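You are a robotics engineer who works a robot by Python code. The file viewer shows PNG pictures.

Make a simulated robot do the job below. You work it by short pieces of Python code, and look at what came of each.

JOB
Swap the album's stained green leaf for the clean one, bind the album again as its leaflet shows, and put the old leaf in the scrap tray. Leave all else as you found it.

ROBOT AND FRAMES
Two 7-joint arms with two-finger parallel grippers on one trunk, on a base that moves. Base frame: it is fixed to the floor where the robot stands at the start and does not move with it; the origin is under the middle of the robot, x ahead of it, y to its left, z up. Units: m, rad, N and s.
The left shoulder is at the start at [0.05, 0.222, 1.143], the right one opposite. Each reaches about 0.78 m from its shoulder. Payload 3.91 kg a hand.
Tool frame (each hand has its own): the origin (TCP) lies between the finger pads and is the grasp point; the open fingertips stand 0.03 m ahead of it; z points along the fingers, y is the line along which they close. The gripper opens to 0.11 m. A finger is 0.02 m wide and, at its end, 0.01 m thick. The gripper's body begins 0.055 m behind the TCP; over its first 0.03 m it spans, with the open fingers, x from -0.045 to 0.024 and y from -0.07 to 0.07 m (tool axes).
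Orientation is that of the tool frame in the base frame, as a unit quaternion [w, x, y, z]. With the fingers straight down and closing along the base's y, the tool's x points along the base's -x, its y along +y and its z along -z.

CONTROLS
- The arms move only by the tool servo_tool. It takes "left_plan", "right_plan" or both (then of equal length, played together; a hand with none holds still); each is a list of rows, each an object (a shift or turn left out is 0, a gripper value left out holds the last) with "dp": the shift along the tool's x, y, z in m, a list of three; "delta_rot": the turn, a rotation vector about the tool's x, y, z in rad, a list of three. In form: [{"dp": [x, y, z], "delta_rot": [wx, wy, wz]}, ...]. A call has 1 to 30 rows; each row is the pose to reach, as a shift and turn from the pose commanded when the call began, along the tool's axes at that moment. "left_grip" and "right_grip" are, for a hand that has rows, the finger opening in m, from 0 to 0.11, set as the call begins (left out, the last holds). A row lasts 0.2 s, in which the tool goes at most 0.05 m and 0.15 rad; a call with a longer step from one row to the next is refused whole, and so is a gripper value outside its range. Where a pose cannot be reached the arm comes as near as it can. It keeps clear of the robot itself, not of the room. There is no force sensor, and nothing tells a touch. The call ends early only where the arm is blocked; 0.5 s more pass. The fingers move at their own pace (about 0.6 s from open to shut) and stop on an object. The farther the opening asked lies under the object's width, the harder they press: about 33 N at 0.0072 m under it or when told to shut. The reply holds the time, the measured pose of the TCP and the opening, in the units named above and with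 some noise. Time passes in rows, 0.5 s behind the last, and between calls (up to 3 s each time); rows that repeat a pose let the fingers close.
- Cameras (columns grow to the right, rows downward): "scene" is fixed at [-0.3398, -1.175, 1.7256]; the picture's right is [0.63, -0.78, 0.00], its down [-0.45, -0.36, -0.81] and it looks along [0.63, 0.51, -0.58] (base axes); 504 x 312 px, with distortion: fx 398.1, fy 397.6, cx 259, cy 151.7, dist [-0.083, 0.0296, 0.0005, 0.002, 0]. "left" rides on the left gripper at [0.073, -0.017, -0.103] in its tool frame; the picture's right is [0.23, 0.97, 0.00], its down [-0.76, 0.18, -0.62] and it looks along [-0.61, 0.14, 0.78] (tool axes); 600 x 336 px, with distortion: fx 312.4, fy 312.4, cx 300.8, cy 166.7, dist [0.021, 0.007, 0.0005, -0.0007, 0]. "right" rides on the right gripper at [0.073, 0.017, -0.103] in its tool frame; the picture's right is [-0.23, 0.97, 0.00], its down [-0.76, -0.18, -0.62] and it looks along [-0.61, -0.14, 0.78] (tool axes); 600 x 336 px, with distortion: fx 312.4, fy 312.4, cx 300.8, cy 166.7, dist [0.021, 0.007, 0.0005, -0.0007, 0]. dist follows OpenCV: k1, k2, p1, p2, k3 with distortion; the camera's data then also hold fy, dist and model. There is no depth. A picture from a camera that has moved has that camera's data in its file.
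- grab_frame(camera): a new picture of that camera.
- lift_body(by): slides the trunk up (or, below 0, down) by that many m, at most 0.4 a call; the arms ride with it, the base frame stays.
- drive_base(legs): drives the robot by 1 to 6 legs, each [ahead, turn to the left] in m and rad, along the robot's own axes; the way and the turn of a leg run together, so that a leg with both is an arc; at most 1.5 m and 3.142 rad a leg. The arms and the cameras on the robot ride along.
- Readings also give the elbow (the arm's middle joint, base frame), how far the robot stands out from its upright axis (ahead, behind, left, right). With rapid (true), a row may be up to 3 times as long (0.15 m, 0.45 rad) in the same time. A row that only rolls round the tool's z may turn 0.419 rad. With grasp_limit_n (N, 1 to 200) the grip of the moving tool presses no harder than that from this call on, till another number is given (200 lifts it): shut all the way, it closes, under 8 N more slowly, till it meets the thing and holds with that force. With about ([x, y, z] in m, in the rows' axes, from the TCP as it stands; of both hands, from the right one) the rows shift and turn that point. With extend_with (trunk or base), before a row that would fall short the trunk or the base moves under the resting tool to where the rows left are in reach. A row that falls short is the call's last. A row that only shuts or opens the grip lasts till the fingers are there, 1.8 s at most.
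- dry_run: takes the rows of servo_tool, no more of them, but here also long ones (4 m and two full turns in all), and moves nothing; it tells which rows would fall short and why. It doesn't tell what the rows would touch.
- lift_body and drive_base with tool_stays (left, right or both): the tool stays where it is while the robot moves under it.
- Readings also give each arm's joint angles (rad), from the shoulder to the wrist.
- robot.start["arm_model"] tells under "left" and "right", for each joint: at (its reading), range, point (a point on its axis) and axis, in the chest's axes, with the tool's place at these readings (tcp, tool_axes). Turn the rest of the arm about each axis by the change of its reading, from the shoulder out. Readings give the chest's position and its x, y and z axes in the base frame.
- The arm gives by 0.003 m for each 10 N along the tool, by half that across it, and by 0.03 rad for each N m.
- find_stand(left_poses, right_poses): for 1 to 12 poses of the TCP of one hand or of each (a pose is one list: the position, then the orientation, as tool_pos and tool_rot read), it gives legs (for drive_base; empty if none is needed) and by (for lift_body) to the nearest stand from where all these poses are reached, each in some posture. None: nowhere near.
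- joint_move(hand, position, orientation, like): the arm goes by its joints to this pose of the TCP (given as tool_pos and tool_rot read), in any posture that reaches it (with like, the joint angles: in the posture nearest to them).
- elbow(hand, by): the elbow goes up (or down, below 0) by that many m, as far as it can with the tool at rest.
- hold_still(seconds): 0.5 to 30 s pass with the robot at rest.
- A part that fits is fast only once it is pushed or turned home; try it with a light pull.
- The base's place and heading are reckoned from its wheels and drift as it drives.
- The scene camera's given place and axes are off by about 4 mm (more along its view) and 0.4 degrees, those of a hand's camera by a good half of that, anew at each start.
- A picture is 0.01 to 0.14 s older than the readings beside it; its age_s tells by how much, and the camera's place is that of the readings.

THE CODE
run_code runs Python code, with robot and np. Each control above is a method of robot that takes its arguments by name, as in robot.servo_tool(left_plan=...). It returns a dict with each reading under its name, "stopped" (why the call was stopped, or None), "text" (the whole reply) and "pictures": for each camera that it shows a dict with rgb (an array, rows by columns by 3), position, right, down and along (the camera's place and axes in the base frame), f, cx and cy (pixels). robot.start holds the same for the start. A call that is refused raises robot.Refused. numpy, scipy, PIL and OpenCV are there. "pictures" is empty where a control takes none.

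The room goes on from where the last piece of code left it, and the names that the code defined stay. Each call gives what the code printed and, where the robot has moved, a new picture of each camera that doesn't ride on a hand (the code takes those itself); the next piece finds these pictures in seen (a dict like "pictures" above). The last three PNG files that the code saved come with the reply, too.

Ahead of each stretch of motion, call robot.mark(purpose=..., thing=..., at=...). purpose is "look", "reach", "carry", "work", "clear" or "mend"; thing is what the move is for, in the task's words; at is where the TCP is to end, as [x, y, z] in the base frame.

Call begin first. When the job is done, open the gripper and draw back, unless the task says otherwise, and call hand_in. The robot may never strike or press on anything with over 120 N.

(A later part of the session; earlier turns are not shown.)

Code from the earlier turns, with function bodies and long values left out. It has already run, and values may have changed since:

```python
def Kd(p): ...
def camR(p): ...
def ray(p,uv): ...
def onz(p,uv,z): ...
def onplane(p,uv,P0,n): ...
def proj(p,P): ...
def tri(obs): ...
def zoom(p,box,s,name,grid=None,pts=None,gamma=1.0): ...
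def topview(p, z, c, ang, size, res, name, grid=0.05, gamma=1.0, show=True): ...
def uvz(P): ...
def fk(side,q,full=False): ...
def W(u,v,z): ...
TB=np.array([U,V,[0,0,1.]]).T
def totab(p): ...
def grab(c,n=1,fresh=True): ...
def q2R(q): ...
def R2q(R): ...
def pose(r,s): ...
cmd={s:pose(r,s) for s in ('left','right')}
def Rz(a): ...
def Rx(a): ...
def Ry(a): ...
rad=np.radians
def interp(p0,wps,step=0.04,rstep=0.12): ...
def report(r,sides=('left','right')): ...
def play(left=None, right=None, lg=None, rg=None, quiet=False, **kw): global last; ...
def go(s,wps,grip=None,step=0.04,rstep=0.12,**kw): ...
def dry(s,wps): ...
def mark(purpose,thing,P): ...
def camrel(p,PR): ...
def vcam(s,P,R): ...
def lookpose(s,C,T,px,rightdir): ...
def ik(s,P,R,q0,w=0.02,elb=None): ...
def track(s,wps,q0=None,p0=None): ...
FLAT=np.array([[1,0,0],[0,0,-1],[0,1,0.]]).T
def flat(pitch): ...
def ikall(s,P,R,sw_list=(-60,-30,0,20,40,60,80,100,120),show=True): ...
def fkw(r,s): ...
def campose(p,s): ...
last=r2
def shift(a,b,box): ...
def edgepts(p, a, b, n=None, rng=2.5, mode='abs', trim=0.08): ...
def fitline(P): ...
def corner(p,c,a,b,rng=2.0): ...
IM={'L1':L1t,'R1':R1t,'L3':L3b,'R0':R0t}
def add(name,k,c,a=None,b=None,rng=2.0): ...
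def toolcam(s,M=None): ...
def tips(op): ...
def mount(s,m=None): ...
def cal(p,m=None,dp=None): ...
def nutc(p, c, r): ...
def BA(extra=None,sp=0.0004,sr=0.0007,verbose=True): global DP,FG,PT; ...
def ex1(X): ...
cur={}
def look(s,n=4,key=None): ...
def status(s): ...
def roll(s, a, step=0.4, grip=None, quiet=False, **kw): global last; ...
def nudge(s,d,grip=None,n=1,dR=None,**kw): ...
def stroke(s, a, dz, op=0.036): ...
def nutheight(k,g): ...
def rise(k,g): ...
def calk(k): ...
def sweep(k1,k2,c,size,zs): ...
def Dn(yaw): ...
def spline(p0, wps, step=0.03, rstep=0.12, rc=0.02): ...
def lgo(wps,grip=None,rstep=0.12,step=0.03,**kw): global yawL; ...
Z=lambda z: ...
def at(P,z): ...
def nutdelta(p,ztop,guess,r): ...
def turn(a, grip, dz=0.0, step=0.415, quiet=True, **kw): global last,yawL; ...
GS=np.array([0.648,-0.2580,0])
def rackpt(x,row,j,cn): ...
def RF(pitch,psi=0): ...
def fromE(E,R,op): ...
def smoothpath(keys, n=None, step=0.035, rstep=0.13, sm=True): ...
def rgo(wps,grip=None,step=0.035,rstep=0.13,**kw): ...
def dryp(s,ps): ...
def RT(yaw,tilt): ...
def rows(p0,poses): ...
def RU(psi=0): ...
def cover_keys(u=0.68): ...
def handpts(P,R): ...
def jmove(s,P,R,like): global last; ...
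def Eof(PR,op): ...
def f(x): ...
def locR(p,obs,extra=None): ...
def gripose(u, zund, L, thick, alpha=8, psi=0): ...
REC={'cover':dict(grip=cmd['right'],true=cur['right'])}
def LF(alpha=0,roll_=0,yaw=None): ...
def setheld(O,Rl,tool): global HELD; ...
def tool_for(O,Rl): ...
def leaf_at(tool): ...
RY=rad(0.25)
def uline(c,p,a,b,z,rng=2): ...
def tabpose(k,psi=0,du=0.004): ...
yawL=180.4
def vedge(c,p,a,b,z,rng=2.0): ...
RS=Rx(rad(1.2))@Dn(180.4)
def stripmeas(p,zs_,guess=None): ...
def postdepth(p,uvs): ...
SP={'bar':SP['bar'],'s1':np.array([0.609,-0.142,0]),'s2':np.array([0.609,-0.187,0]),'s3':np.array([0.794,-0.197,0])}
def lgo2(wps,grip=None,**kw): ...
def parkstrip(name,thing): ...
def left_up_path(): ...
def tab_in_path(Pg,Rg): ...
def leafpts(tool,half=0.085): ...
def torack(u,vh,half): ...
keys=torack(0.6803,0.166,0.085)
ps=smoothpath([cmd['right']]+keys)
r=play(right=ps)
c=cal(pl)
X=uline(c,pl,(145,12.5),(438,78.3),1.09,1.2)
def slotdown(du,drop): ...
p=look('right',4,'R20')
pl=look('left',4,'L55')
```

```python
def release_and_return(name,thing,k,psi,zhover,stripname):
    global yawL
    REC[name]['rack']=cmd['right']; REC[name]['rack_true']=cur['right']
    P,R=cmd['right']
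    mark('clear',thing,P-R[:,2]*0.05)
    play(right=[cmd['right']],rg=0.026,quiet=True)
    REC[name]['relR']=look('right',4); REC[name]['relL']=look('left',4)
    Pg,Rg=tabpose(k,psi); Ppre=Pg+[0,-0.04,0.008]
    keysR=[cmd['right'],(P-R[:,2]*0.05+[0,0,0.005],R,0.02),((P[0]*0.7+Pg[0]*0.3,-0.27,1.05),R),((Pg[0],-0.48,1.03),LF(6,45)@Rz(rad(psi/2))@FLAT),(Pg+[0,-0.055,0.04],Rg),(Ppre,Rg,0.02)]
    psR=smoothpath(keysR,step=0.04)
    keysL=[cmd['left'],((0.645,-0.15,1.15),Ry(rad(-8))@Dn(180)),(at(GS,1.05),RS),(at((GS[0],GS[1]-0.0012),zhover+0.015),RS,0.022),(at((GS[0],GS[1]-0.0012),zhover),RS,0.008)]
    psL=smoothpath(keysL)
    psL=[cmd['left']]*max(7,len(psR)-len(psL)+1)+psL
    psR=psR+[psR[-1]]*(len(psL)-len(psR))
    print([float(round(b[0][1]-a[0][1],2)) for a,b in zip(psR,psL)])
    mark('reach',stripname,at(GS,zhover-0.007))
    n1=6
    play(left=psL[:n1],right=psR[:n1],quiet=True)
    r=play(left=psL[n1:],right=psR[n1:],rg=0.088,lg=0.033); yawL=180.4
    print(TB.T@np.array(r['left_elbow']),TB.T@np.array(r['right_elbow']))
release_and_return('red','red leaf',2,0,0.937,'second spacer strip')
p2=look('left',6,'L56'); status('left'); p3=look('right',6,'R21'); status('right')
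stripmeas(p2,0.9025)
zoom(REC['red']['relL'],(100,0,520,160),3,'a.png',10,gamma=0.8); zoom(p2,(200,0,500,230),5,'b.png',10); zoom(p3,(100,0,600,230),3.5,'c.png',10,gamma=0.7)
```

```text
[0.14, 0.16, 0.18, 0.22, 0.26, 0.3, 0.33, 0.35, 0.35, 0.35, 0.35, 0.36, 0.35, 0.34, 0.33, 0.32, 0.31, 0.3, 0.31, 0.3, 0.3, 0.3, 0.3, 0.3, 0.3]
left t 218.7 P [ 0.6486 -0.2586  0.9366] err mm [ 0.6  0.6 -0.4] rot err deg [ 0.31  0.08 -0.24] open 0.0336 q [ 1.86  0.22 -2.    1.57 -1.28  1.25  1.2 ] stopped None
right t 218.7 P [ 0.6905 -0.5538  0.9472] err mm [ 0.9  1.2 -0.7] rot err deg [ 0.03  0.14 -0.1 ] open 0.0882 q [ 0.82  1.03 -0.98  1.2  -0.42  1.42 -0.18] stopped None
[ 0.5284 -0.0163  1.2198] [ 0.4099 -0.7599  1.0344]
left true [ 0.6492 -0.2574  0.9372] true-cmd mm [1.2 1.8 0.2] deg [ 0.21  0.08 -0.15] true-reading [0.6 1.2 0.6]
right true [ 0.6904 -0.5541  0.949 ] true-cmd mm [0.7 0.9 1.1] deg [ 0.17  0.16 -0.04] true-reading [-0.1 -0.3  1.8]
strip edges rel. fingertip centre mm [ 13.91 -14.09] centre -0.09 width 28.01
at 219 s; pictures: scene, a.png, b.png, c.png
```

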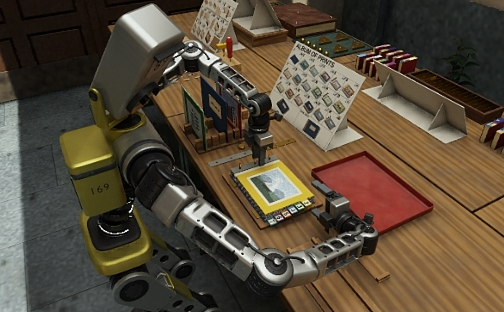

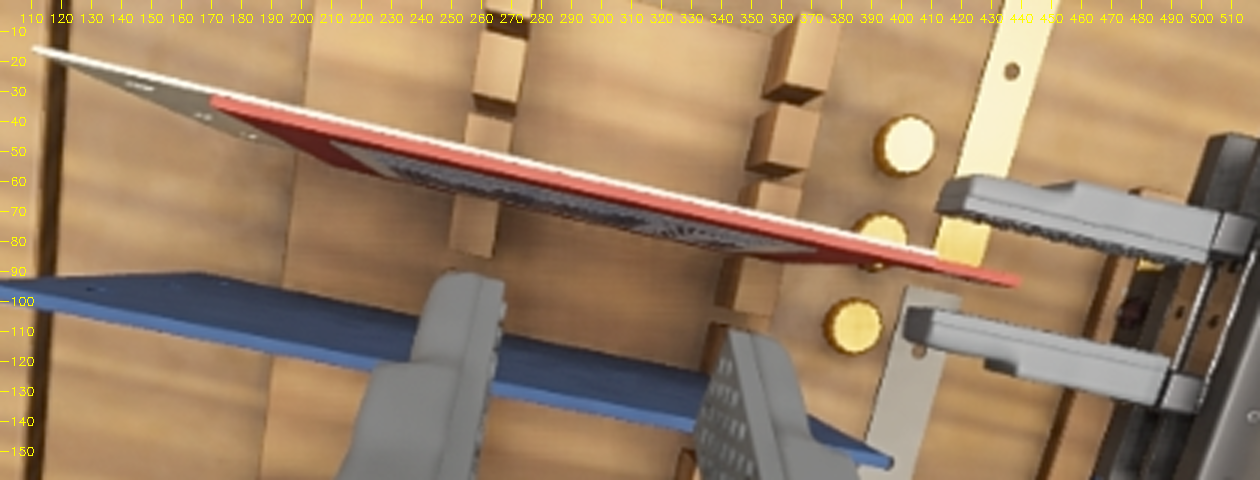

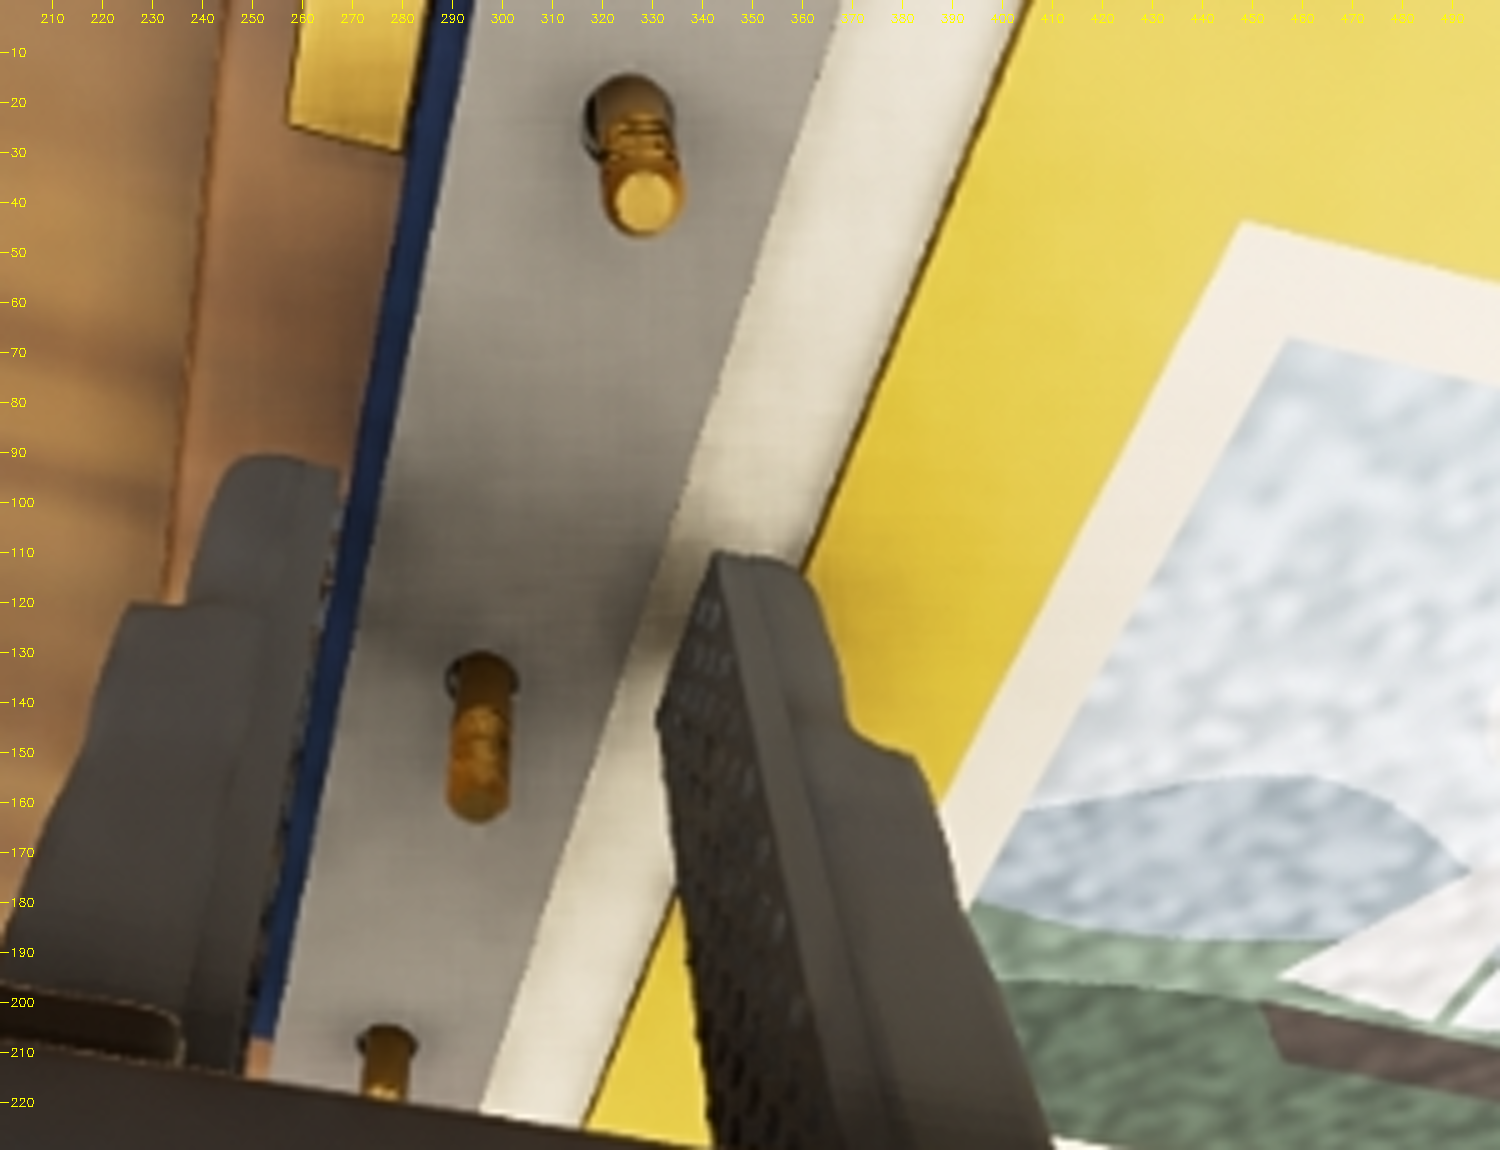

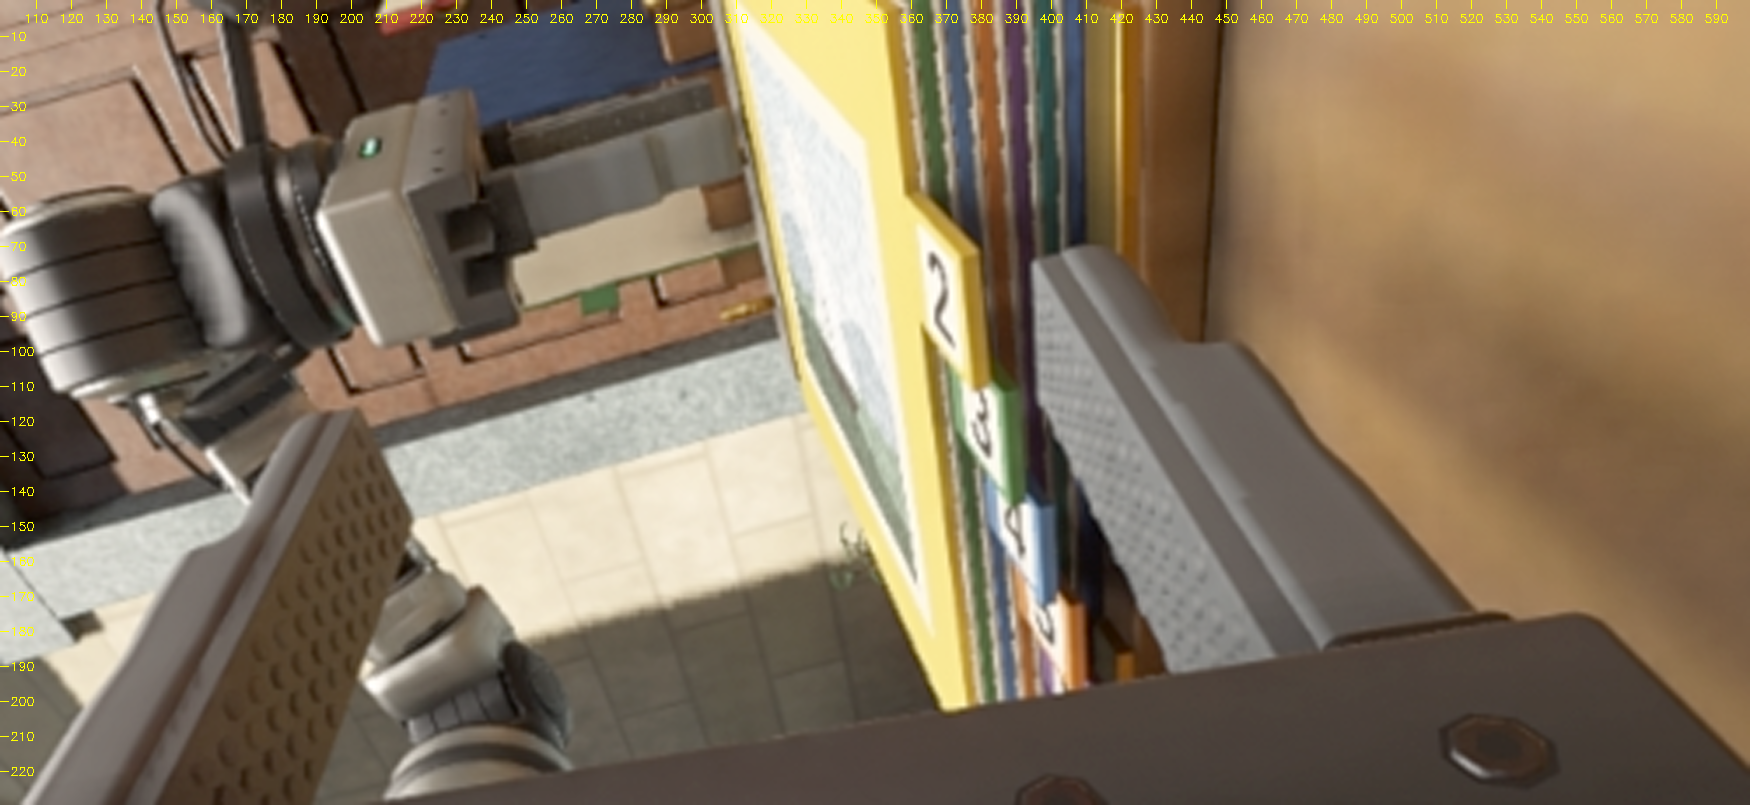

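```python
import inspect
P=cmd['left'][0]
mark('reach','second spacer strip',at(P,0.9287))
go('left',[(at(P,0.9287),RS)],step=0.0045)
pa=look('left',4,'L57'); status('left')
play(left=[cmd['left']],lg=0.0)
pb=look('left',4,'L58'); status('left')
zoom(pa,(100,0,500,230),3,'a.png',20); zoom(pb,(100,0,500,230),3,'b.png',20)
```

```text
left t 219.5 P [ 0.6489 -0.2591  0.9294] err mm [0.9 0.1 0.7] rot err deg [ 0.19  0.06 -0.24] open 0.0336 q [ 1.85  0.21 -2.    1.57 -1.29  1.24  1.2 ] stopped None
left true [ 0.6484 -0.2573  0.93  ] true-cmd mm [0.4 1.9 1.3] deg [ 0.11  0.08 -0.2 ] true-reading [-0.6  1.8  0.6]
left t 220.1 P [ 0.6495 -0.2607  0.9308] err mm [ 1.5 -1.5  2.1] rot err deg [-0.14 -0.01 -0.24] open 0.0267 q [ 1.85  0.22 -2.    1.57 -1.29  1.23  1.2 ] stopped None
left true [ 0.6477 -0.2586  0.9299] true-cmd mm [-0.3  0.6  1.2] deg [-0.08  0.07 -0.14] true-reading [-1.8  2.2 -0.9]
at 220 s; pictures: scene, a.png, b.png
```

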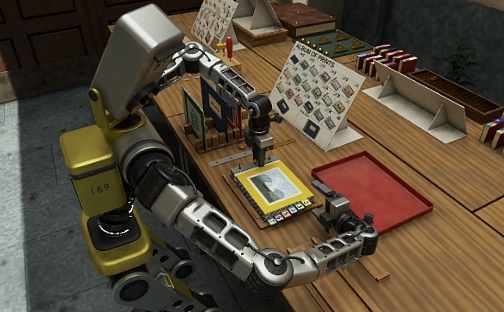

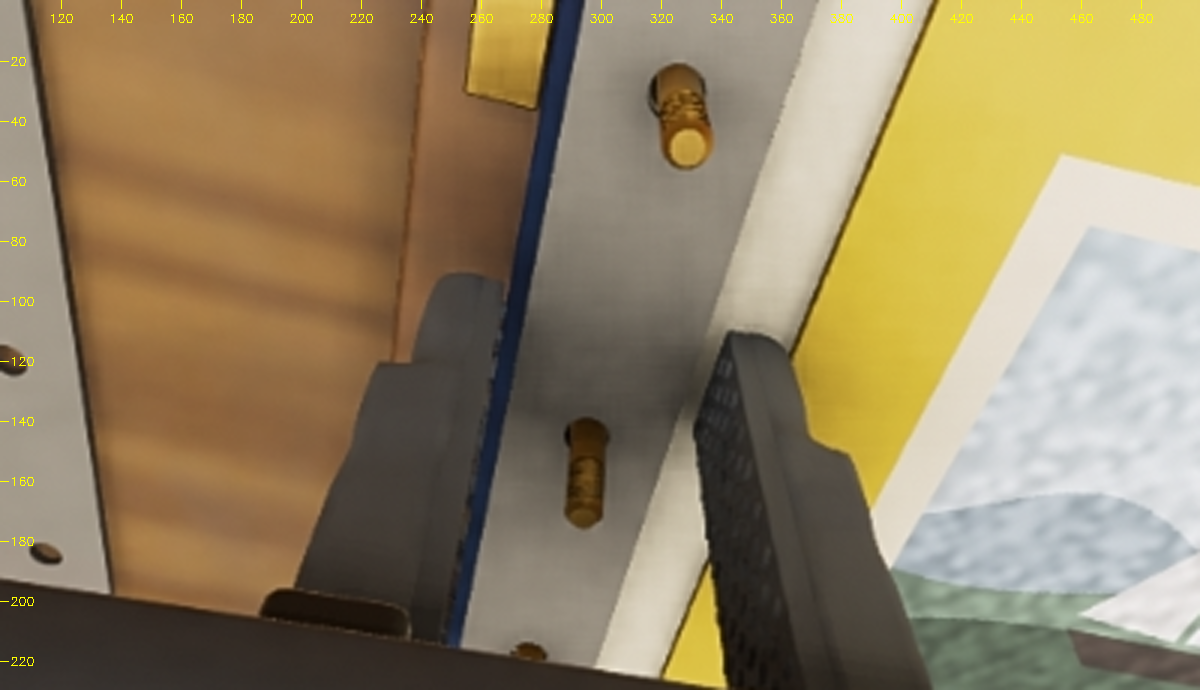

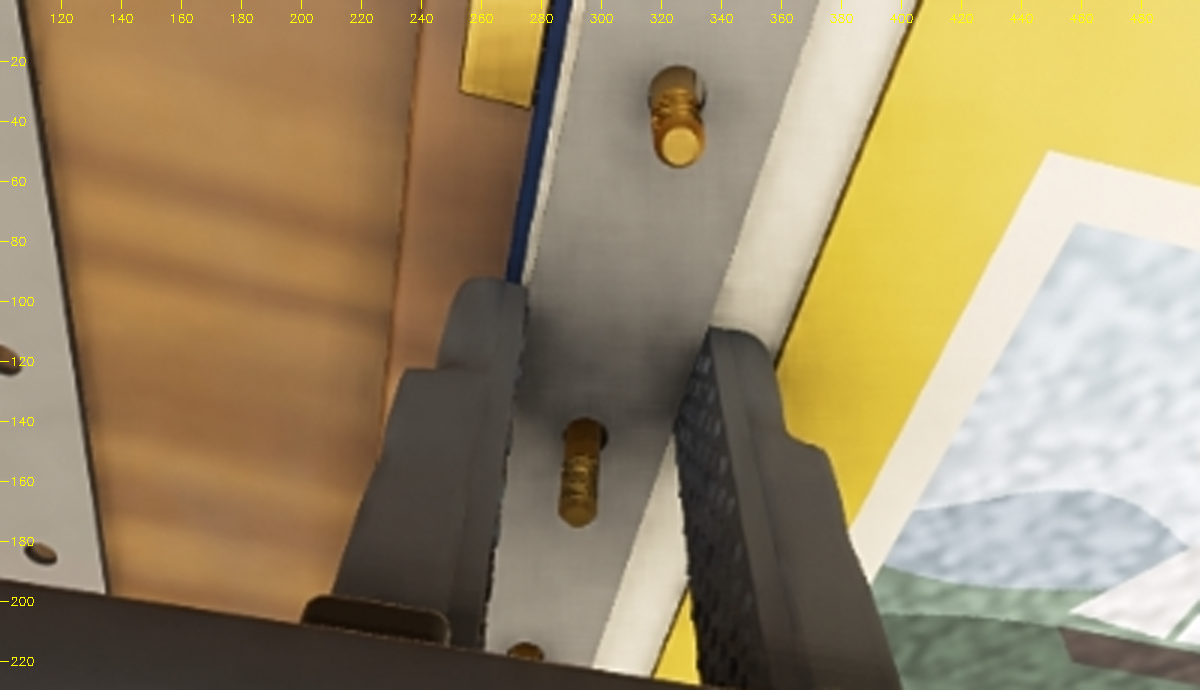

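```python
P=cmd['left'][0]+[0,0.0004,0]
mark('carry','second spacer strip',at(SP['s2'],0.8898))
go('left',[(at(P,0.940),RS,0.006),(at(P,0.964),RS,0.012)])
pb=look('left',4,'L59'); status('left')
zoom(pb,(100,0,500,230),3,'b.png',20)
```

```text
left t 221.3 P [ 0.6486 -0.2572  0.9661] err mm [0.6 1.6 2.1] rot err deg [ 0.17  0.17 -0.24] open 0.0267 q [ 1.92  0.23 -1.97  1.58 -1.23  1.29  1.18] stopped None
left true [ 0.6478 -0.2571  0.9651] true-cmd mm [-0.2  1.7  1.1] deg [ 0.08  0.13 -0.18] true-reading [-0.7  0.1 -1. ]
at 221 s; pictures: scene, b.png
```

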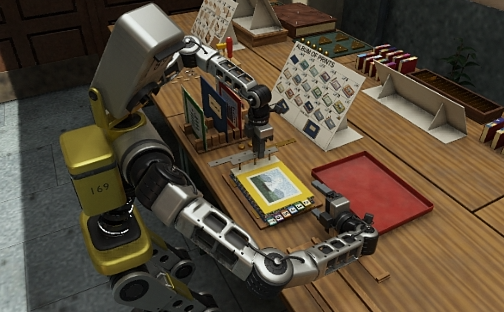

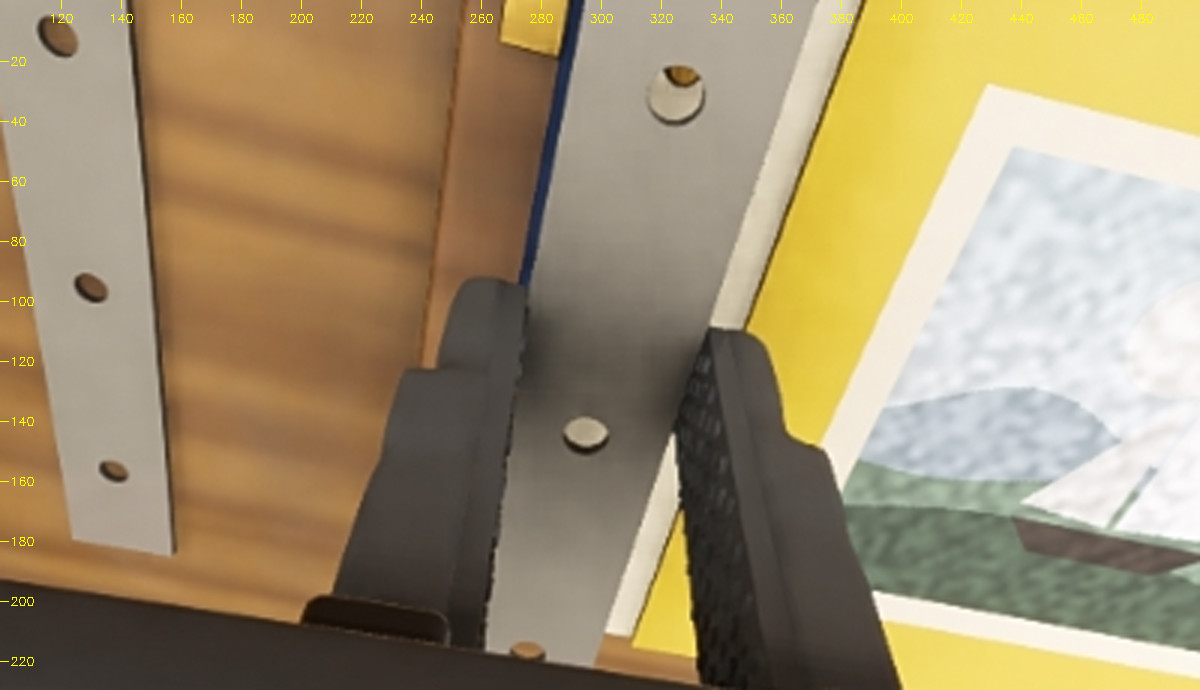

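```python
parkstrip('s2','second spacer strip')
```

```text
left t 223.4 P [ 0.6092 -0.1879  0.891 ] err mm [ 0.2 -0.9  1.2] rot err deg [ 0.15  0.28 -0.24] open 0.0267 q [ 1.86  0.44 -2.13  1.85 -1.42  1.12  1.26] stopped None
left true [ 0.6104 -0.1862  0.8896] true-cmd mm [ 1.4  0.8 -0.2] deg [ 0.08  0.21 -0.2 ] true-reading [ 1.3  1.7 -1.4]
at 224 s; pictures: scene, a.png
```

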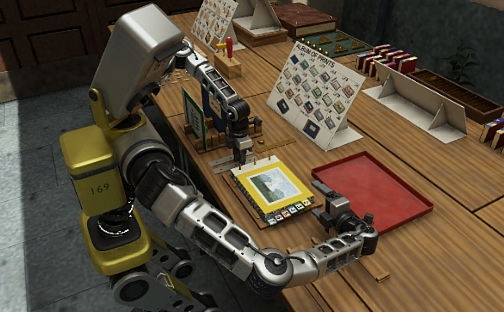

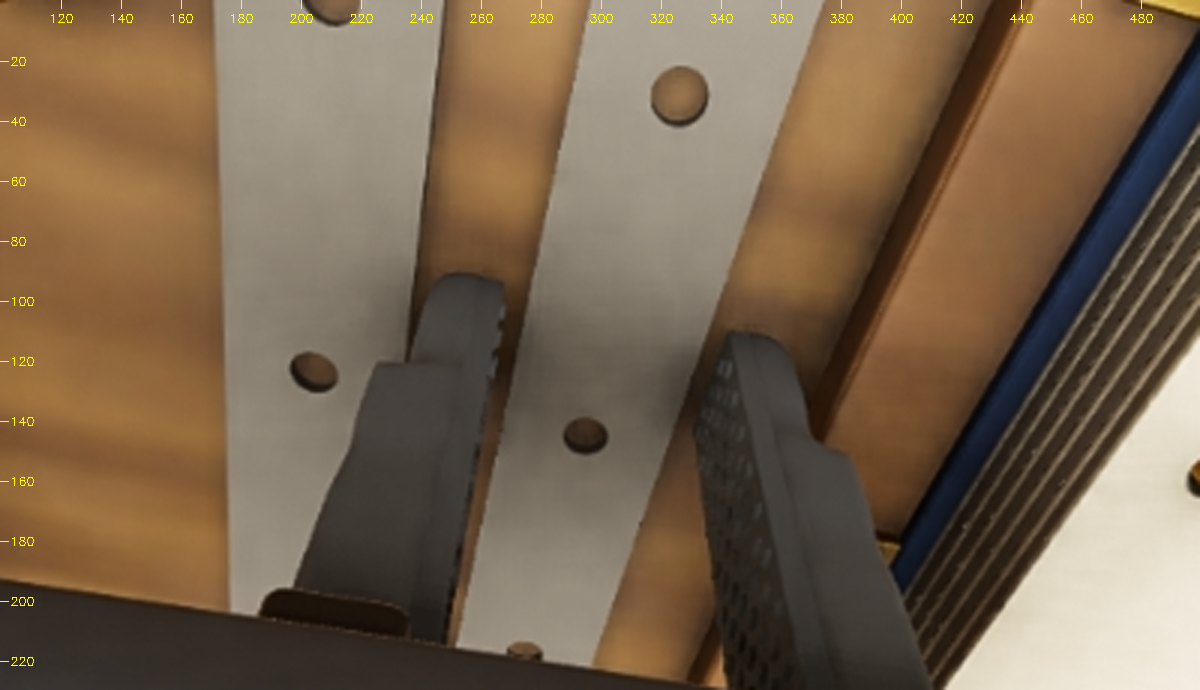

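```python
Pg,Rg=tabpose(2)
print(Pg, cmd['right'][0])
psL=left_up_path(); psR=tab_in_path(Pg,Rg)
print(len(psL),len(psR))
mark('reach','yellow leaf',Pg)
r=play(left=psL,right=psR); yawL=180
pr=look('right',4,'R22'); status('right'); pl=look('left',4,'L60')
zoom(pr,(0,0,600,336),2,'a.png',40); zoom(IM['R16'],(0,0,600,336),2,'b.png',40); zoom(pl,(0,0,600,336),2,'c.png',40)
```

```text
[ 0.6896 -0.515   0.9399] [ 0.6896 -0.555   0.9479]
14 7
left t 227.1 P [0.6292 0.0376 1.1811] err mm [-0.8 -2.4  1.1] rot err deg [ 0.16  0.16 -0.23] open 0.0339 q [ 2.43  1.15 -1.88  1.85 -1.37  1.59  0.63] stopped None
right t 227.1 P [ 0.6897 -0.5154  0.9389] err mm [ 0.1 -0.4 -0.5] rot err deg [ 0.03  0.14 -0.1 ] open 0.0882 q [ 0.8   1.   -0.98  1.29 -0.44  1.31 -0.16] stopped None
right true [ 0.689  -0.5147  0.9412] true-cmd mm [-0.6  0.3  1.8] deg [ 0.08  0.18 -0.01] true-reading [-0.7  0.6  2.3]
at 227 s; pictures: scene, a.png, b.png, c.png
```

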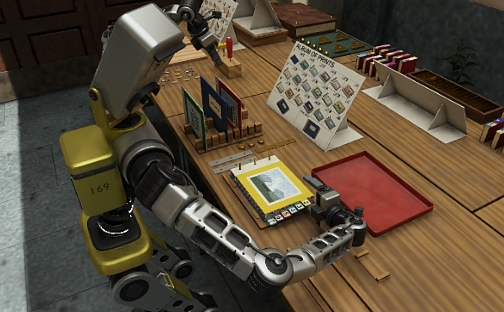

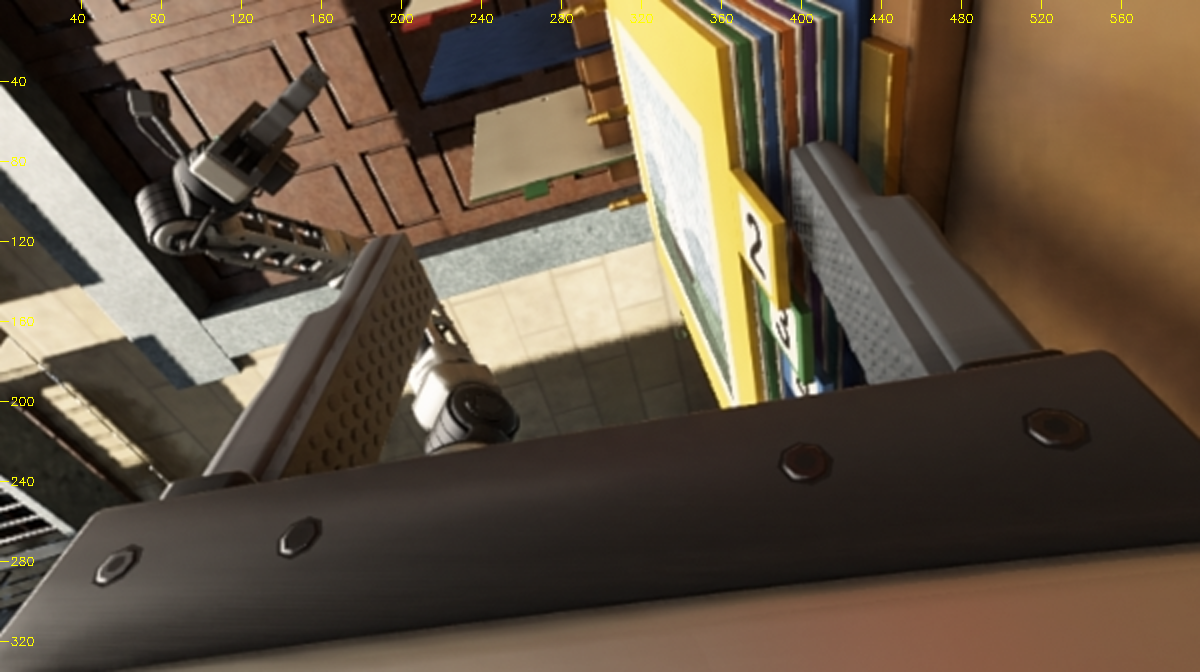

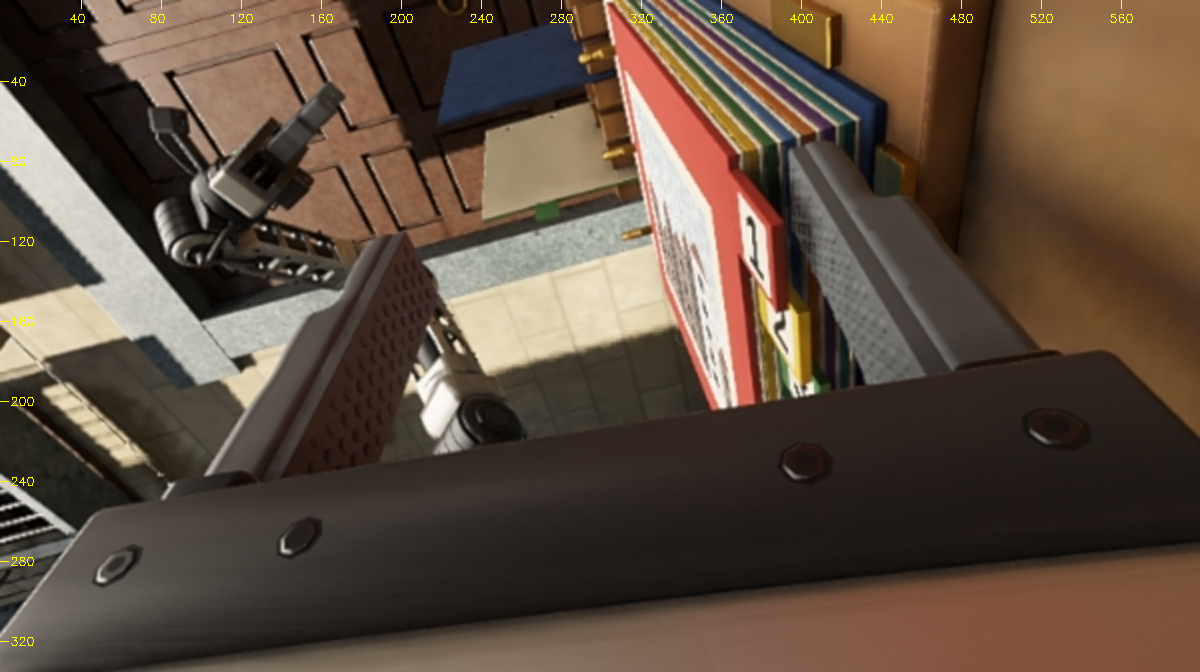

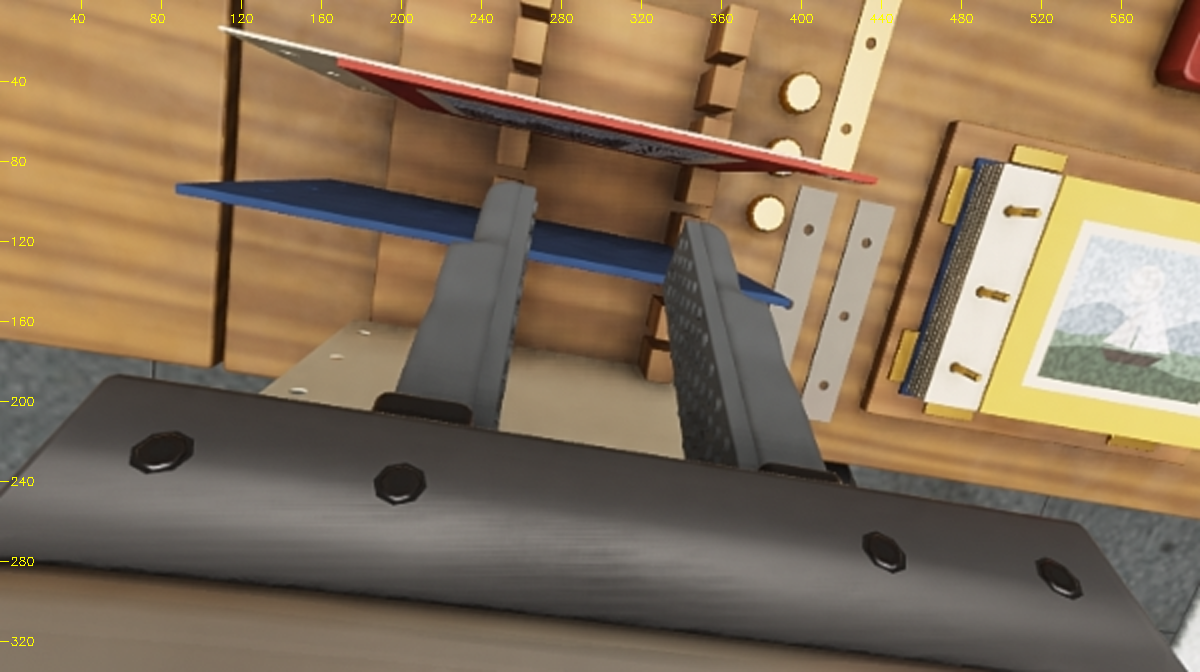

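```python
r=play(right=[(Pg+[-0.002,0.001,0.0005],Rg)],rg=0.0)
pr=look('right',4,'R23'); status('right'); pl=look('left',4,'L61')
REC['yellow']=dict(grip=cmd['right'],true=cur['right'])
zoom(pr,(0,0,600,336),2,'a.png',40); zoom(pl,(440,50,600,250),5,'c.png',20)
setheld((0.6335,-0.2580,0.9029),LF(8),REC['yellow']['grip']); REC['yellow']['held']=HELD; print(HELD)
```

```text
right t 228.0 P [ 0.6873 -0.5131  0.9404] err mm [-0.3  0.9 -0. ] rot err deg [-0.03  0.05 -0.03] open 0.0025 q [ 0.79  1.   -0.98  1.31 -0.44  1.3  -0.16] stopped None
right true [ 0.6871 -0.513   0.9428] true-cmd mm [-0.5  1.   2.4] deg [-0.03  0.17 -0.05] true-reading [-0.2  0.1  2.4]
(array([-0.0521,  0.0014,  0.2592]), array([[ 1., -0.,  0.],
       [-0., -0., -1.],
       [-0.,  1.,  0.]]))
at 228 s; pictures: scene, a.png, c.png
```

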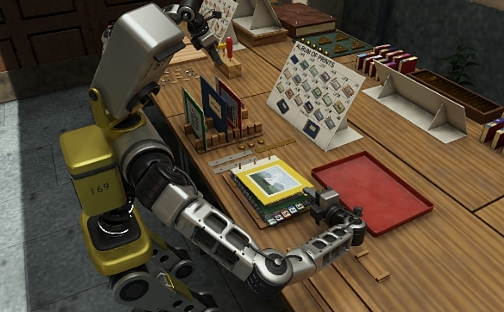

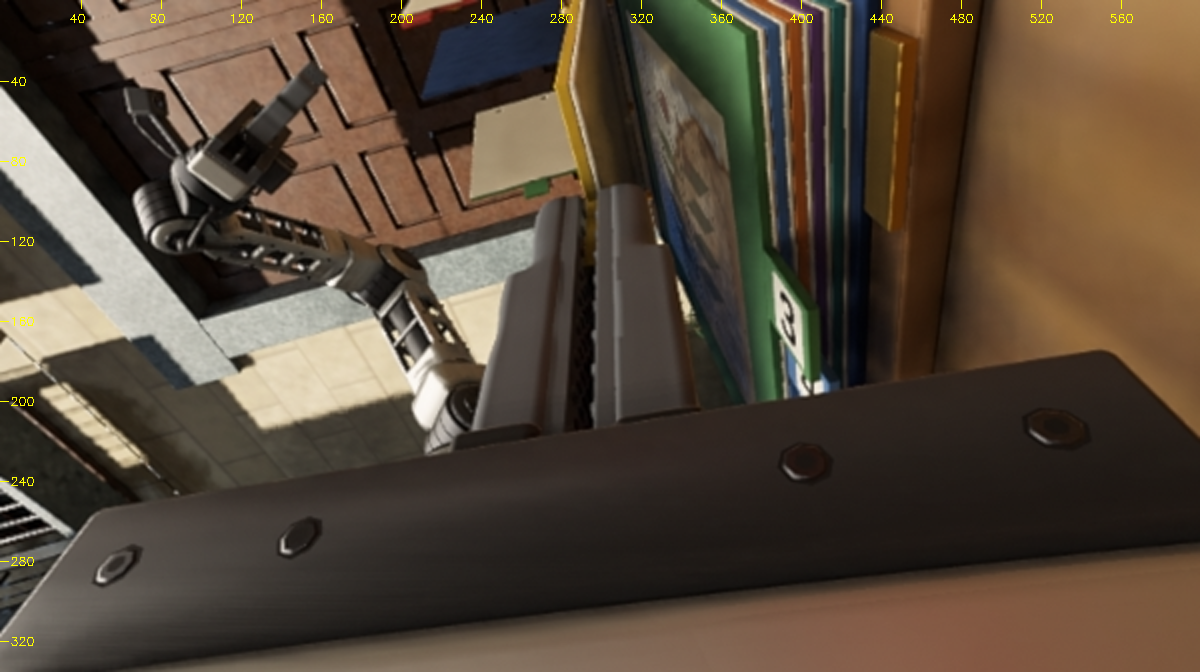

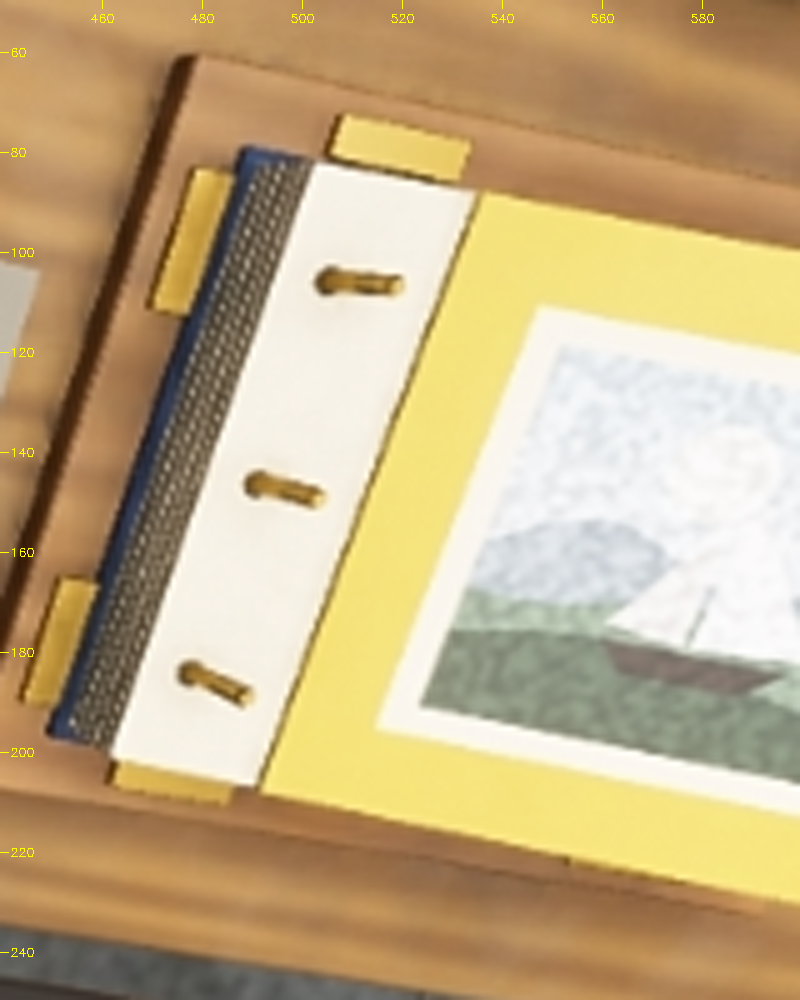

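```python
P,R=cmd['right']
kk=torack(0.7403,0.166,0.085); 
mark('carry','yellow leaf',kk[-1][0]-[0,0,0.05])
go('right',[(P+[0,0,0.012],R,0.006),(P+[0,0,0.04],R,0.01)])
pr=look('right',4,'R24'); status('right'); pl=look('left',4,'L62')
zoom(pl,(440,50,600,250),5,'c.png',20); zoom(pr,(0,0,600,336),2,'a.png',40)
kk=torack(0.7403,0.166,0.085); print([k[0] for k in kk])
ps=smoothpath([cmd['right']]+kk+[(kk[-1][0]-[0,0,0.0502],kk[-1][1])]); dryp('right',ps)
```

```text
right t 229.4 P [ 0.6874 -0.5118  0.982 ] err mm [-0.2  2.2  1.6] rot err deg [-0.21  0.09 -0.11] open 0.0025 q [ 0.85  1.05 -0.96  1.39 -0.44  1.28 -0.06] stopped None
right true [ 0.6856 -0.5134  0.9826] true-cmd mm [-2.   0.6  2.2] deg [-0.11  0.05 -0.02] true-reading [-1.8 -1.6  0.6]
[array([ 0.6832, -0.5152,  1.0034]), array([ 0.7109, -0.5086,  1.0646]), array([ 0.74  , -0.4292,  1.0791]), array([ 0.74  , -0.1432,  1.0721]), array([ 0.74  , -0.0932,  1.0576])]
27 every row is in reach
at 229 s; pictures: scene, c.png, a.png
```

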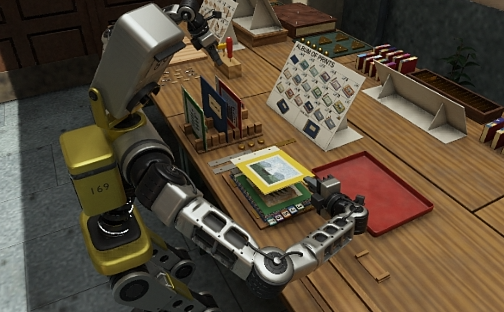

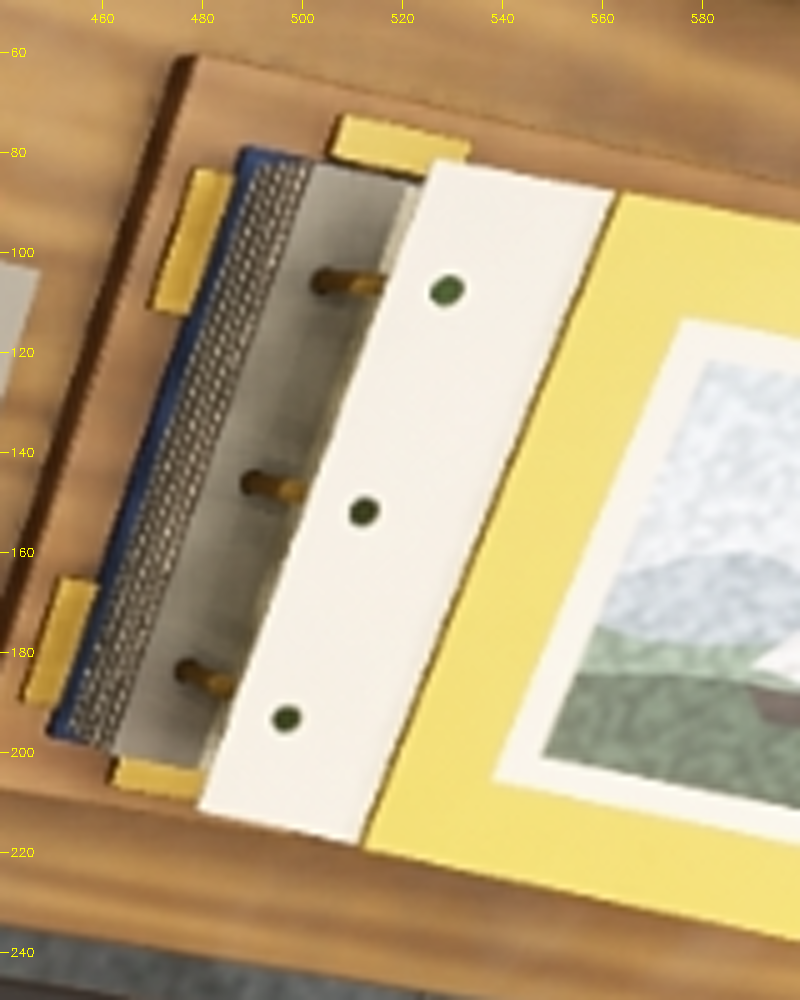

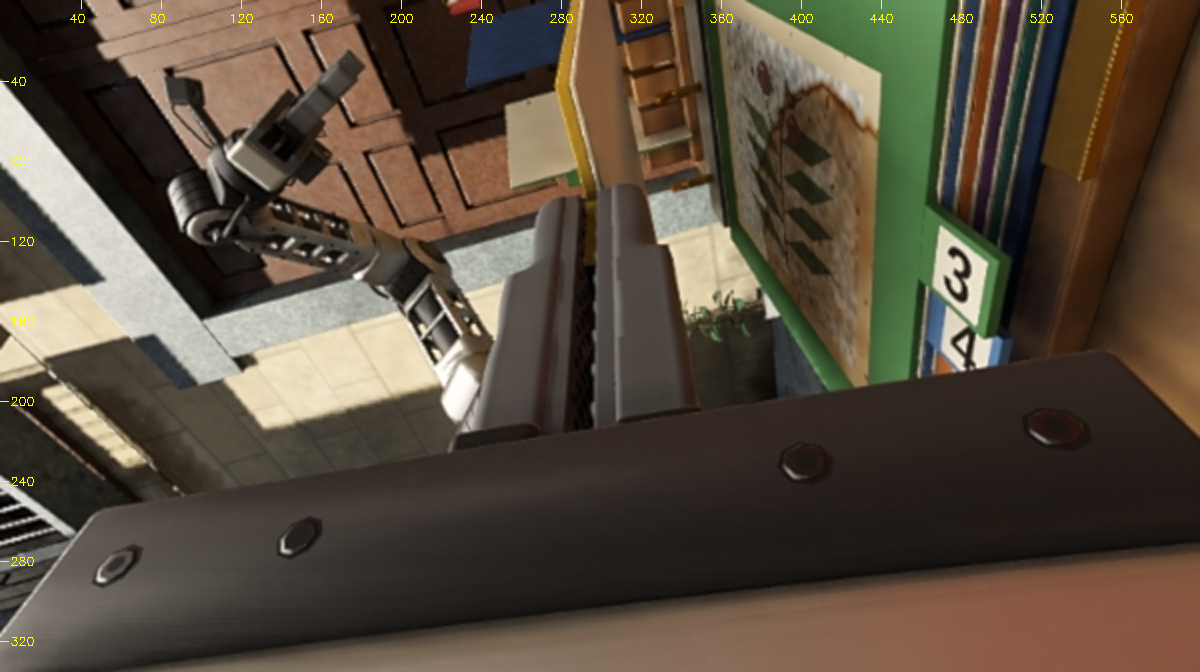

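```python
rgo(kk)
pr=look('right',4,'R25'); status('right'); pl=look('left',4,'L63')
c=cal(pl)
pts=proj(c,[(u,v,0.9085) for u in (0.74,0.71,0.68) for v in (-0.043,0.077)])
zoom(pl,(200,0,440,120),5,'c.png',20,pts=pts); zoom(pr,(0,0,600,336),2,'a.png',40); zoom(pl,(0,0,600,336),2,'b.png',40)
```

```text
right t 234.7 P [ 0.7384 -0.0935  1.0565] err mm [-1.5 -0.3 -1.1] rot err deg [-0.09  0.16 -0.03] open 0.0025 q [ 1.09 -0.02 -0.95  1.   -0.96  0.76 -1.29] stopped None
elbow [ 0.5363 -0.4861  1.0167]
right true [ 0.7383 -0.0938  1.0555] true-cmd mm [-1.6 -0.6 -2.1] deg [-0.06  0.07  0.02] true-reading [-0.1 -0.3 -1. ]
at 235 s; pictures: scene, c.png, a.png, b.png
```

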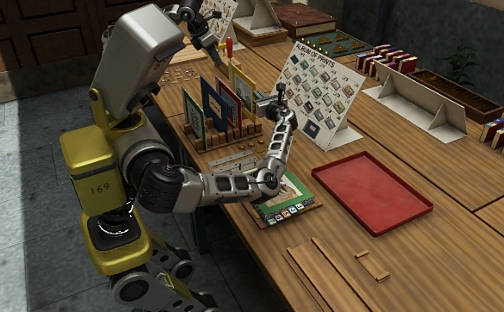

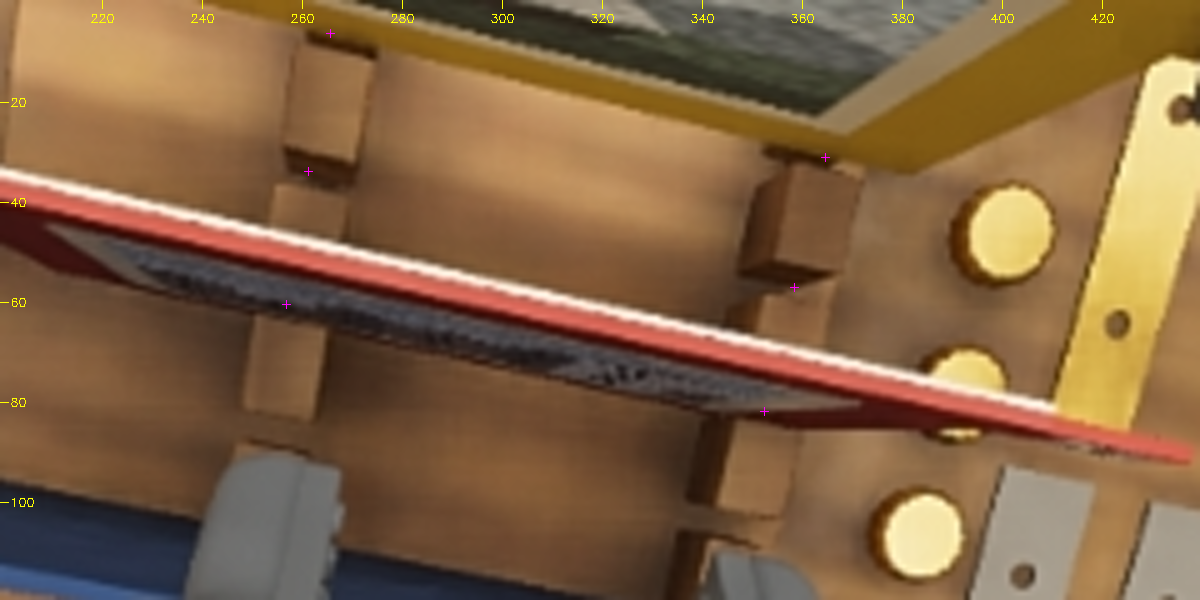

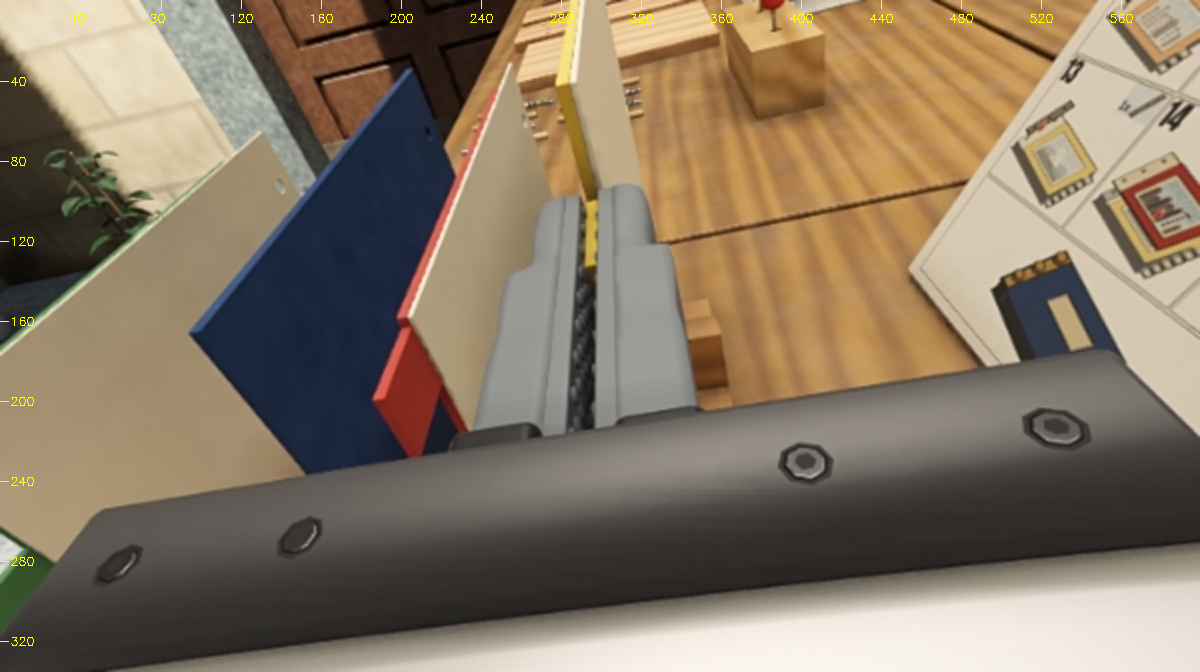

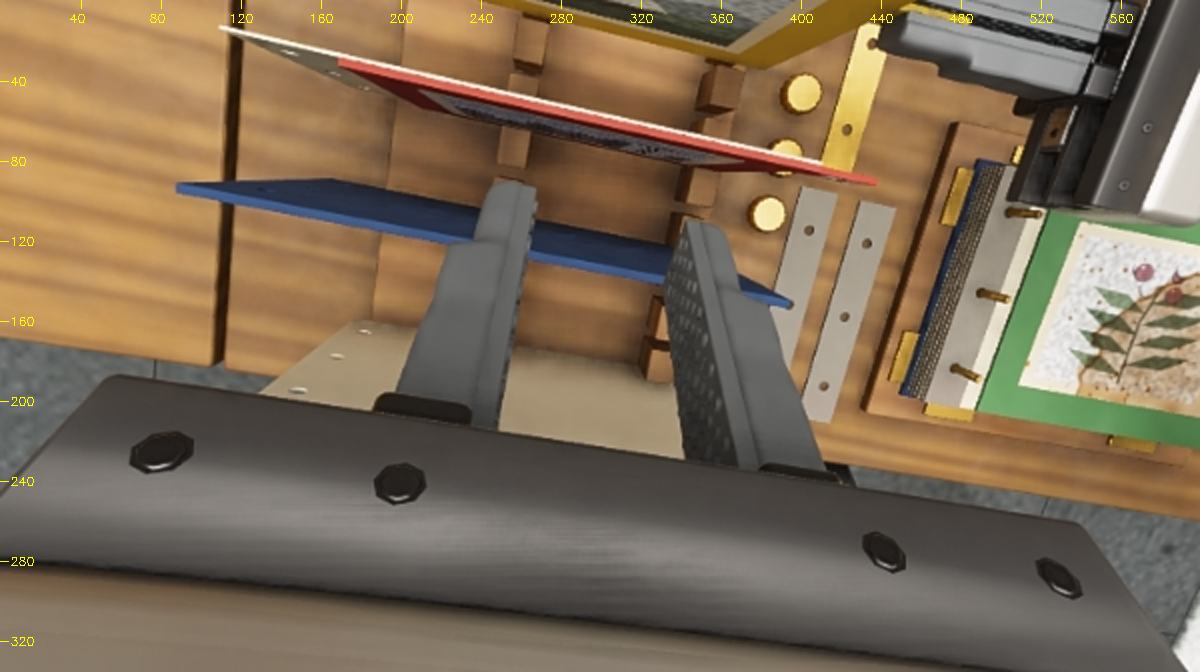

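```python
p=IM['L63']; c=cal(p)
print(leafpts(cur['right']))
for a,b in [((250,2.5),(290,12.5)),((320,19.5),(345,25.5)),((366,30.5),(382,34))]:
    X=uline(c,p,a,b,0.9185); print('leaf',X.mean(0))
for a,b in [((261,8.3),(274,11.3)),((359,32),(371,34.5)),((258,29.5),(270,32)),((256,36),(268,39)),((352,53),(366,55))]:
    X=uline(c,p,a,b,0.9085,rng=1.5); print('block',X.mean(0))
p0=IM['L62']; c0=cal(p0)
zoom(p0,(240,0,400,70),8,'c.png',10)
zoom(p,(240,0,400,70),8,'b.png',10)
```

```text
[[ 0.7383  0.1792  0.9181]
 [ 0.7395 -0.0613  0.9184]
 [ 0.7386  0.1794  1.0881]
 [ 0.7397 -0.0611  1.0884]]
leaf [0.7376 0.0698 0.9185]
leaf [ 0.7379 -0.0013  0.9185]
leaf [ 0.7378 -0.052   0.9185]
block [0.7367 0.0742 0.9085]
block [ 0.7374 -0.041   0.9085]
block [0.7144 0.0743 0.9085]
block [0.7065 0.0753 0.9085]
block [ 0.7143 -0.0466  0.9085]
at 235 s; pictures: c.png, b.png
```

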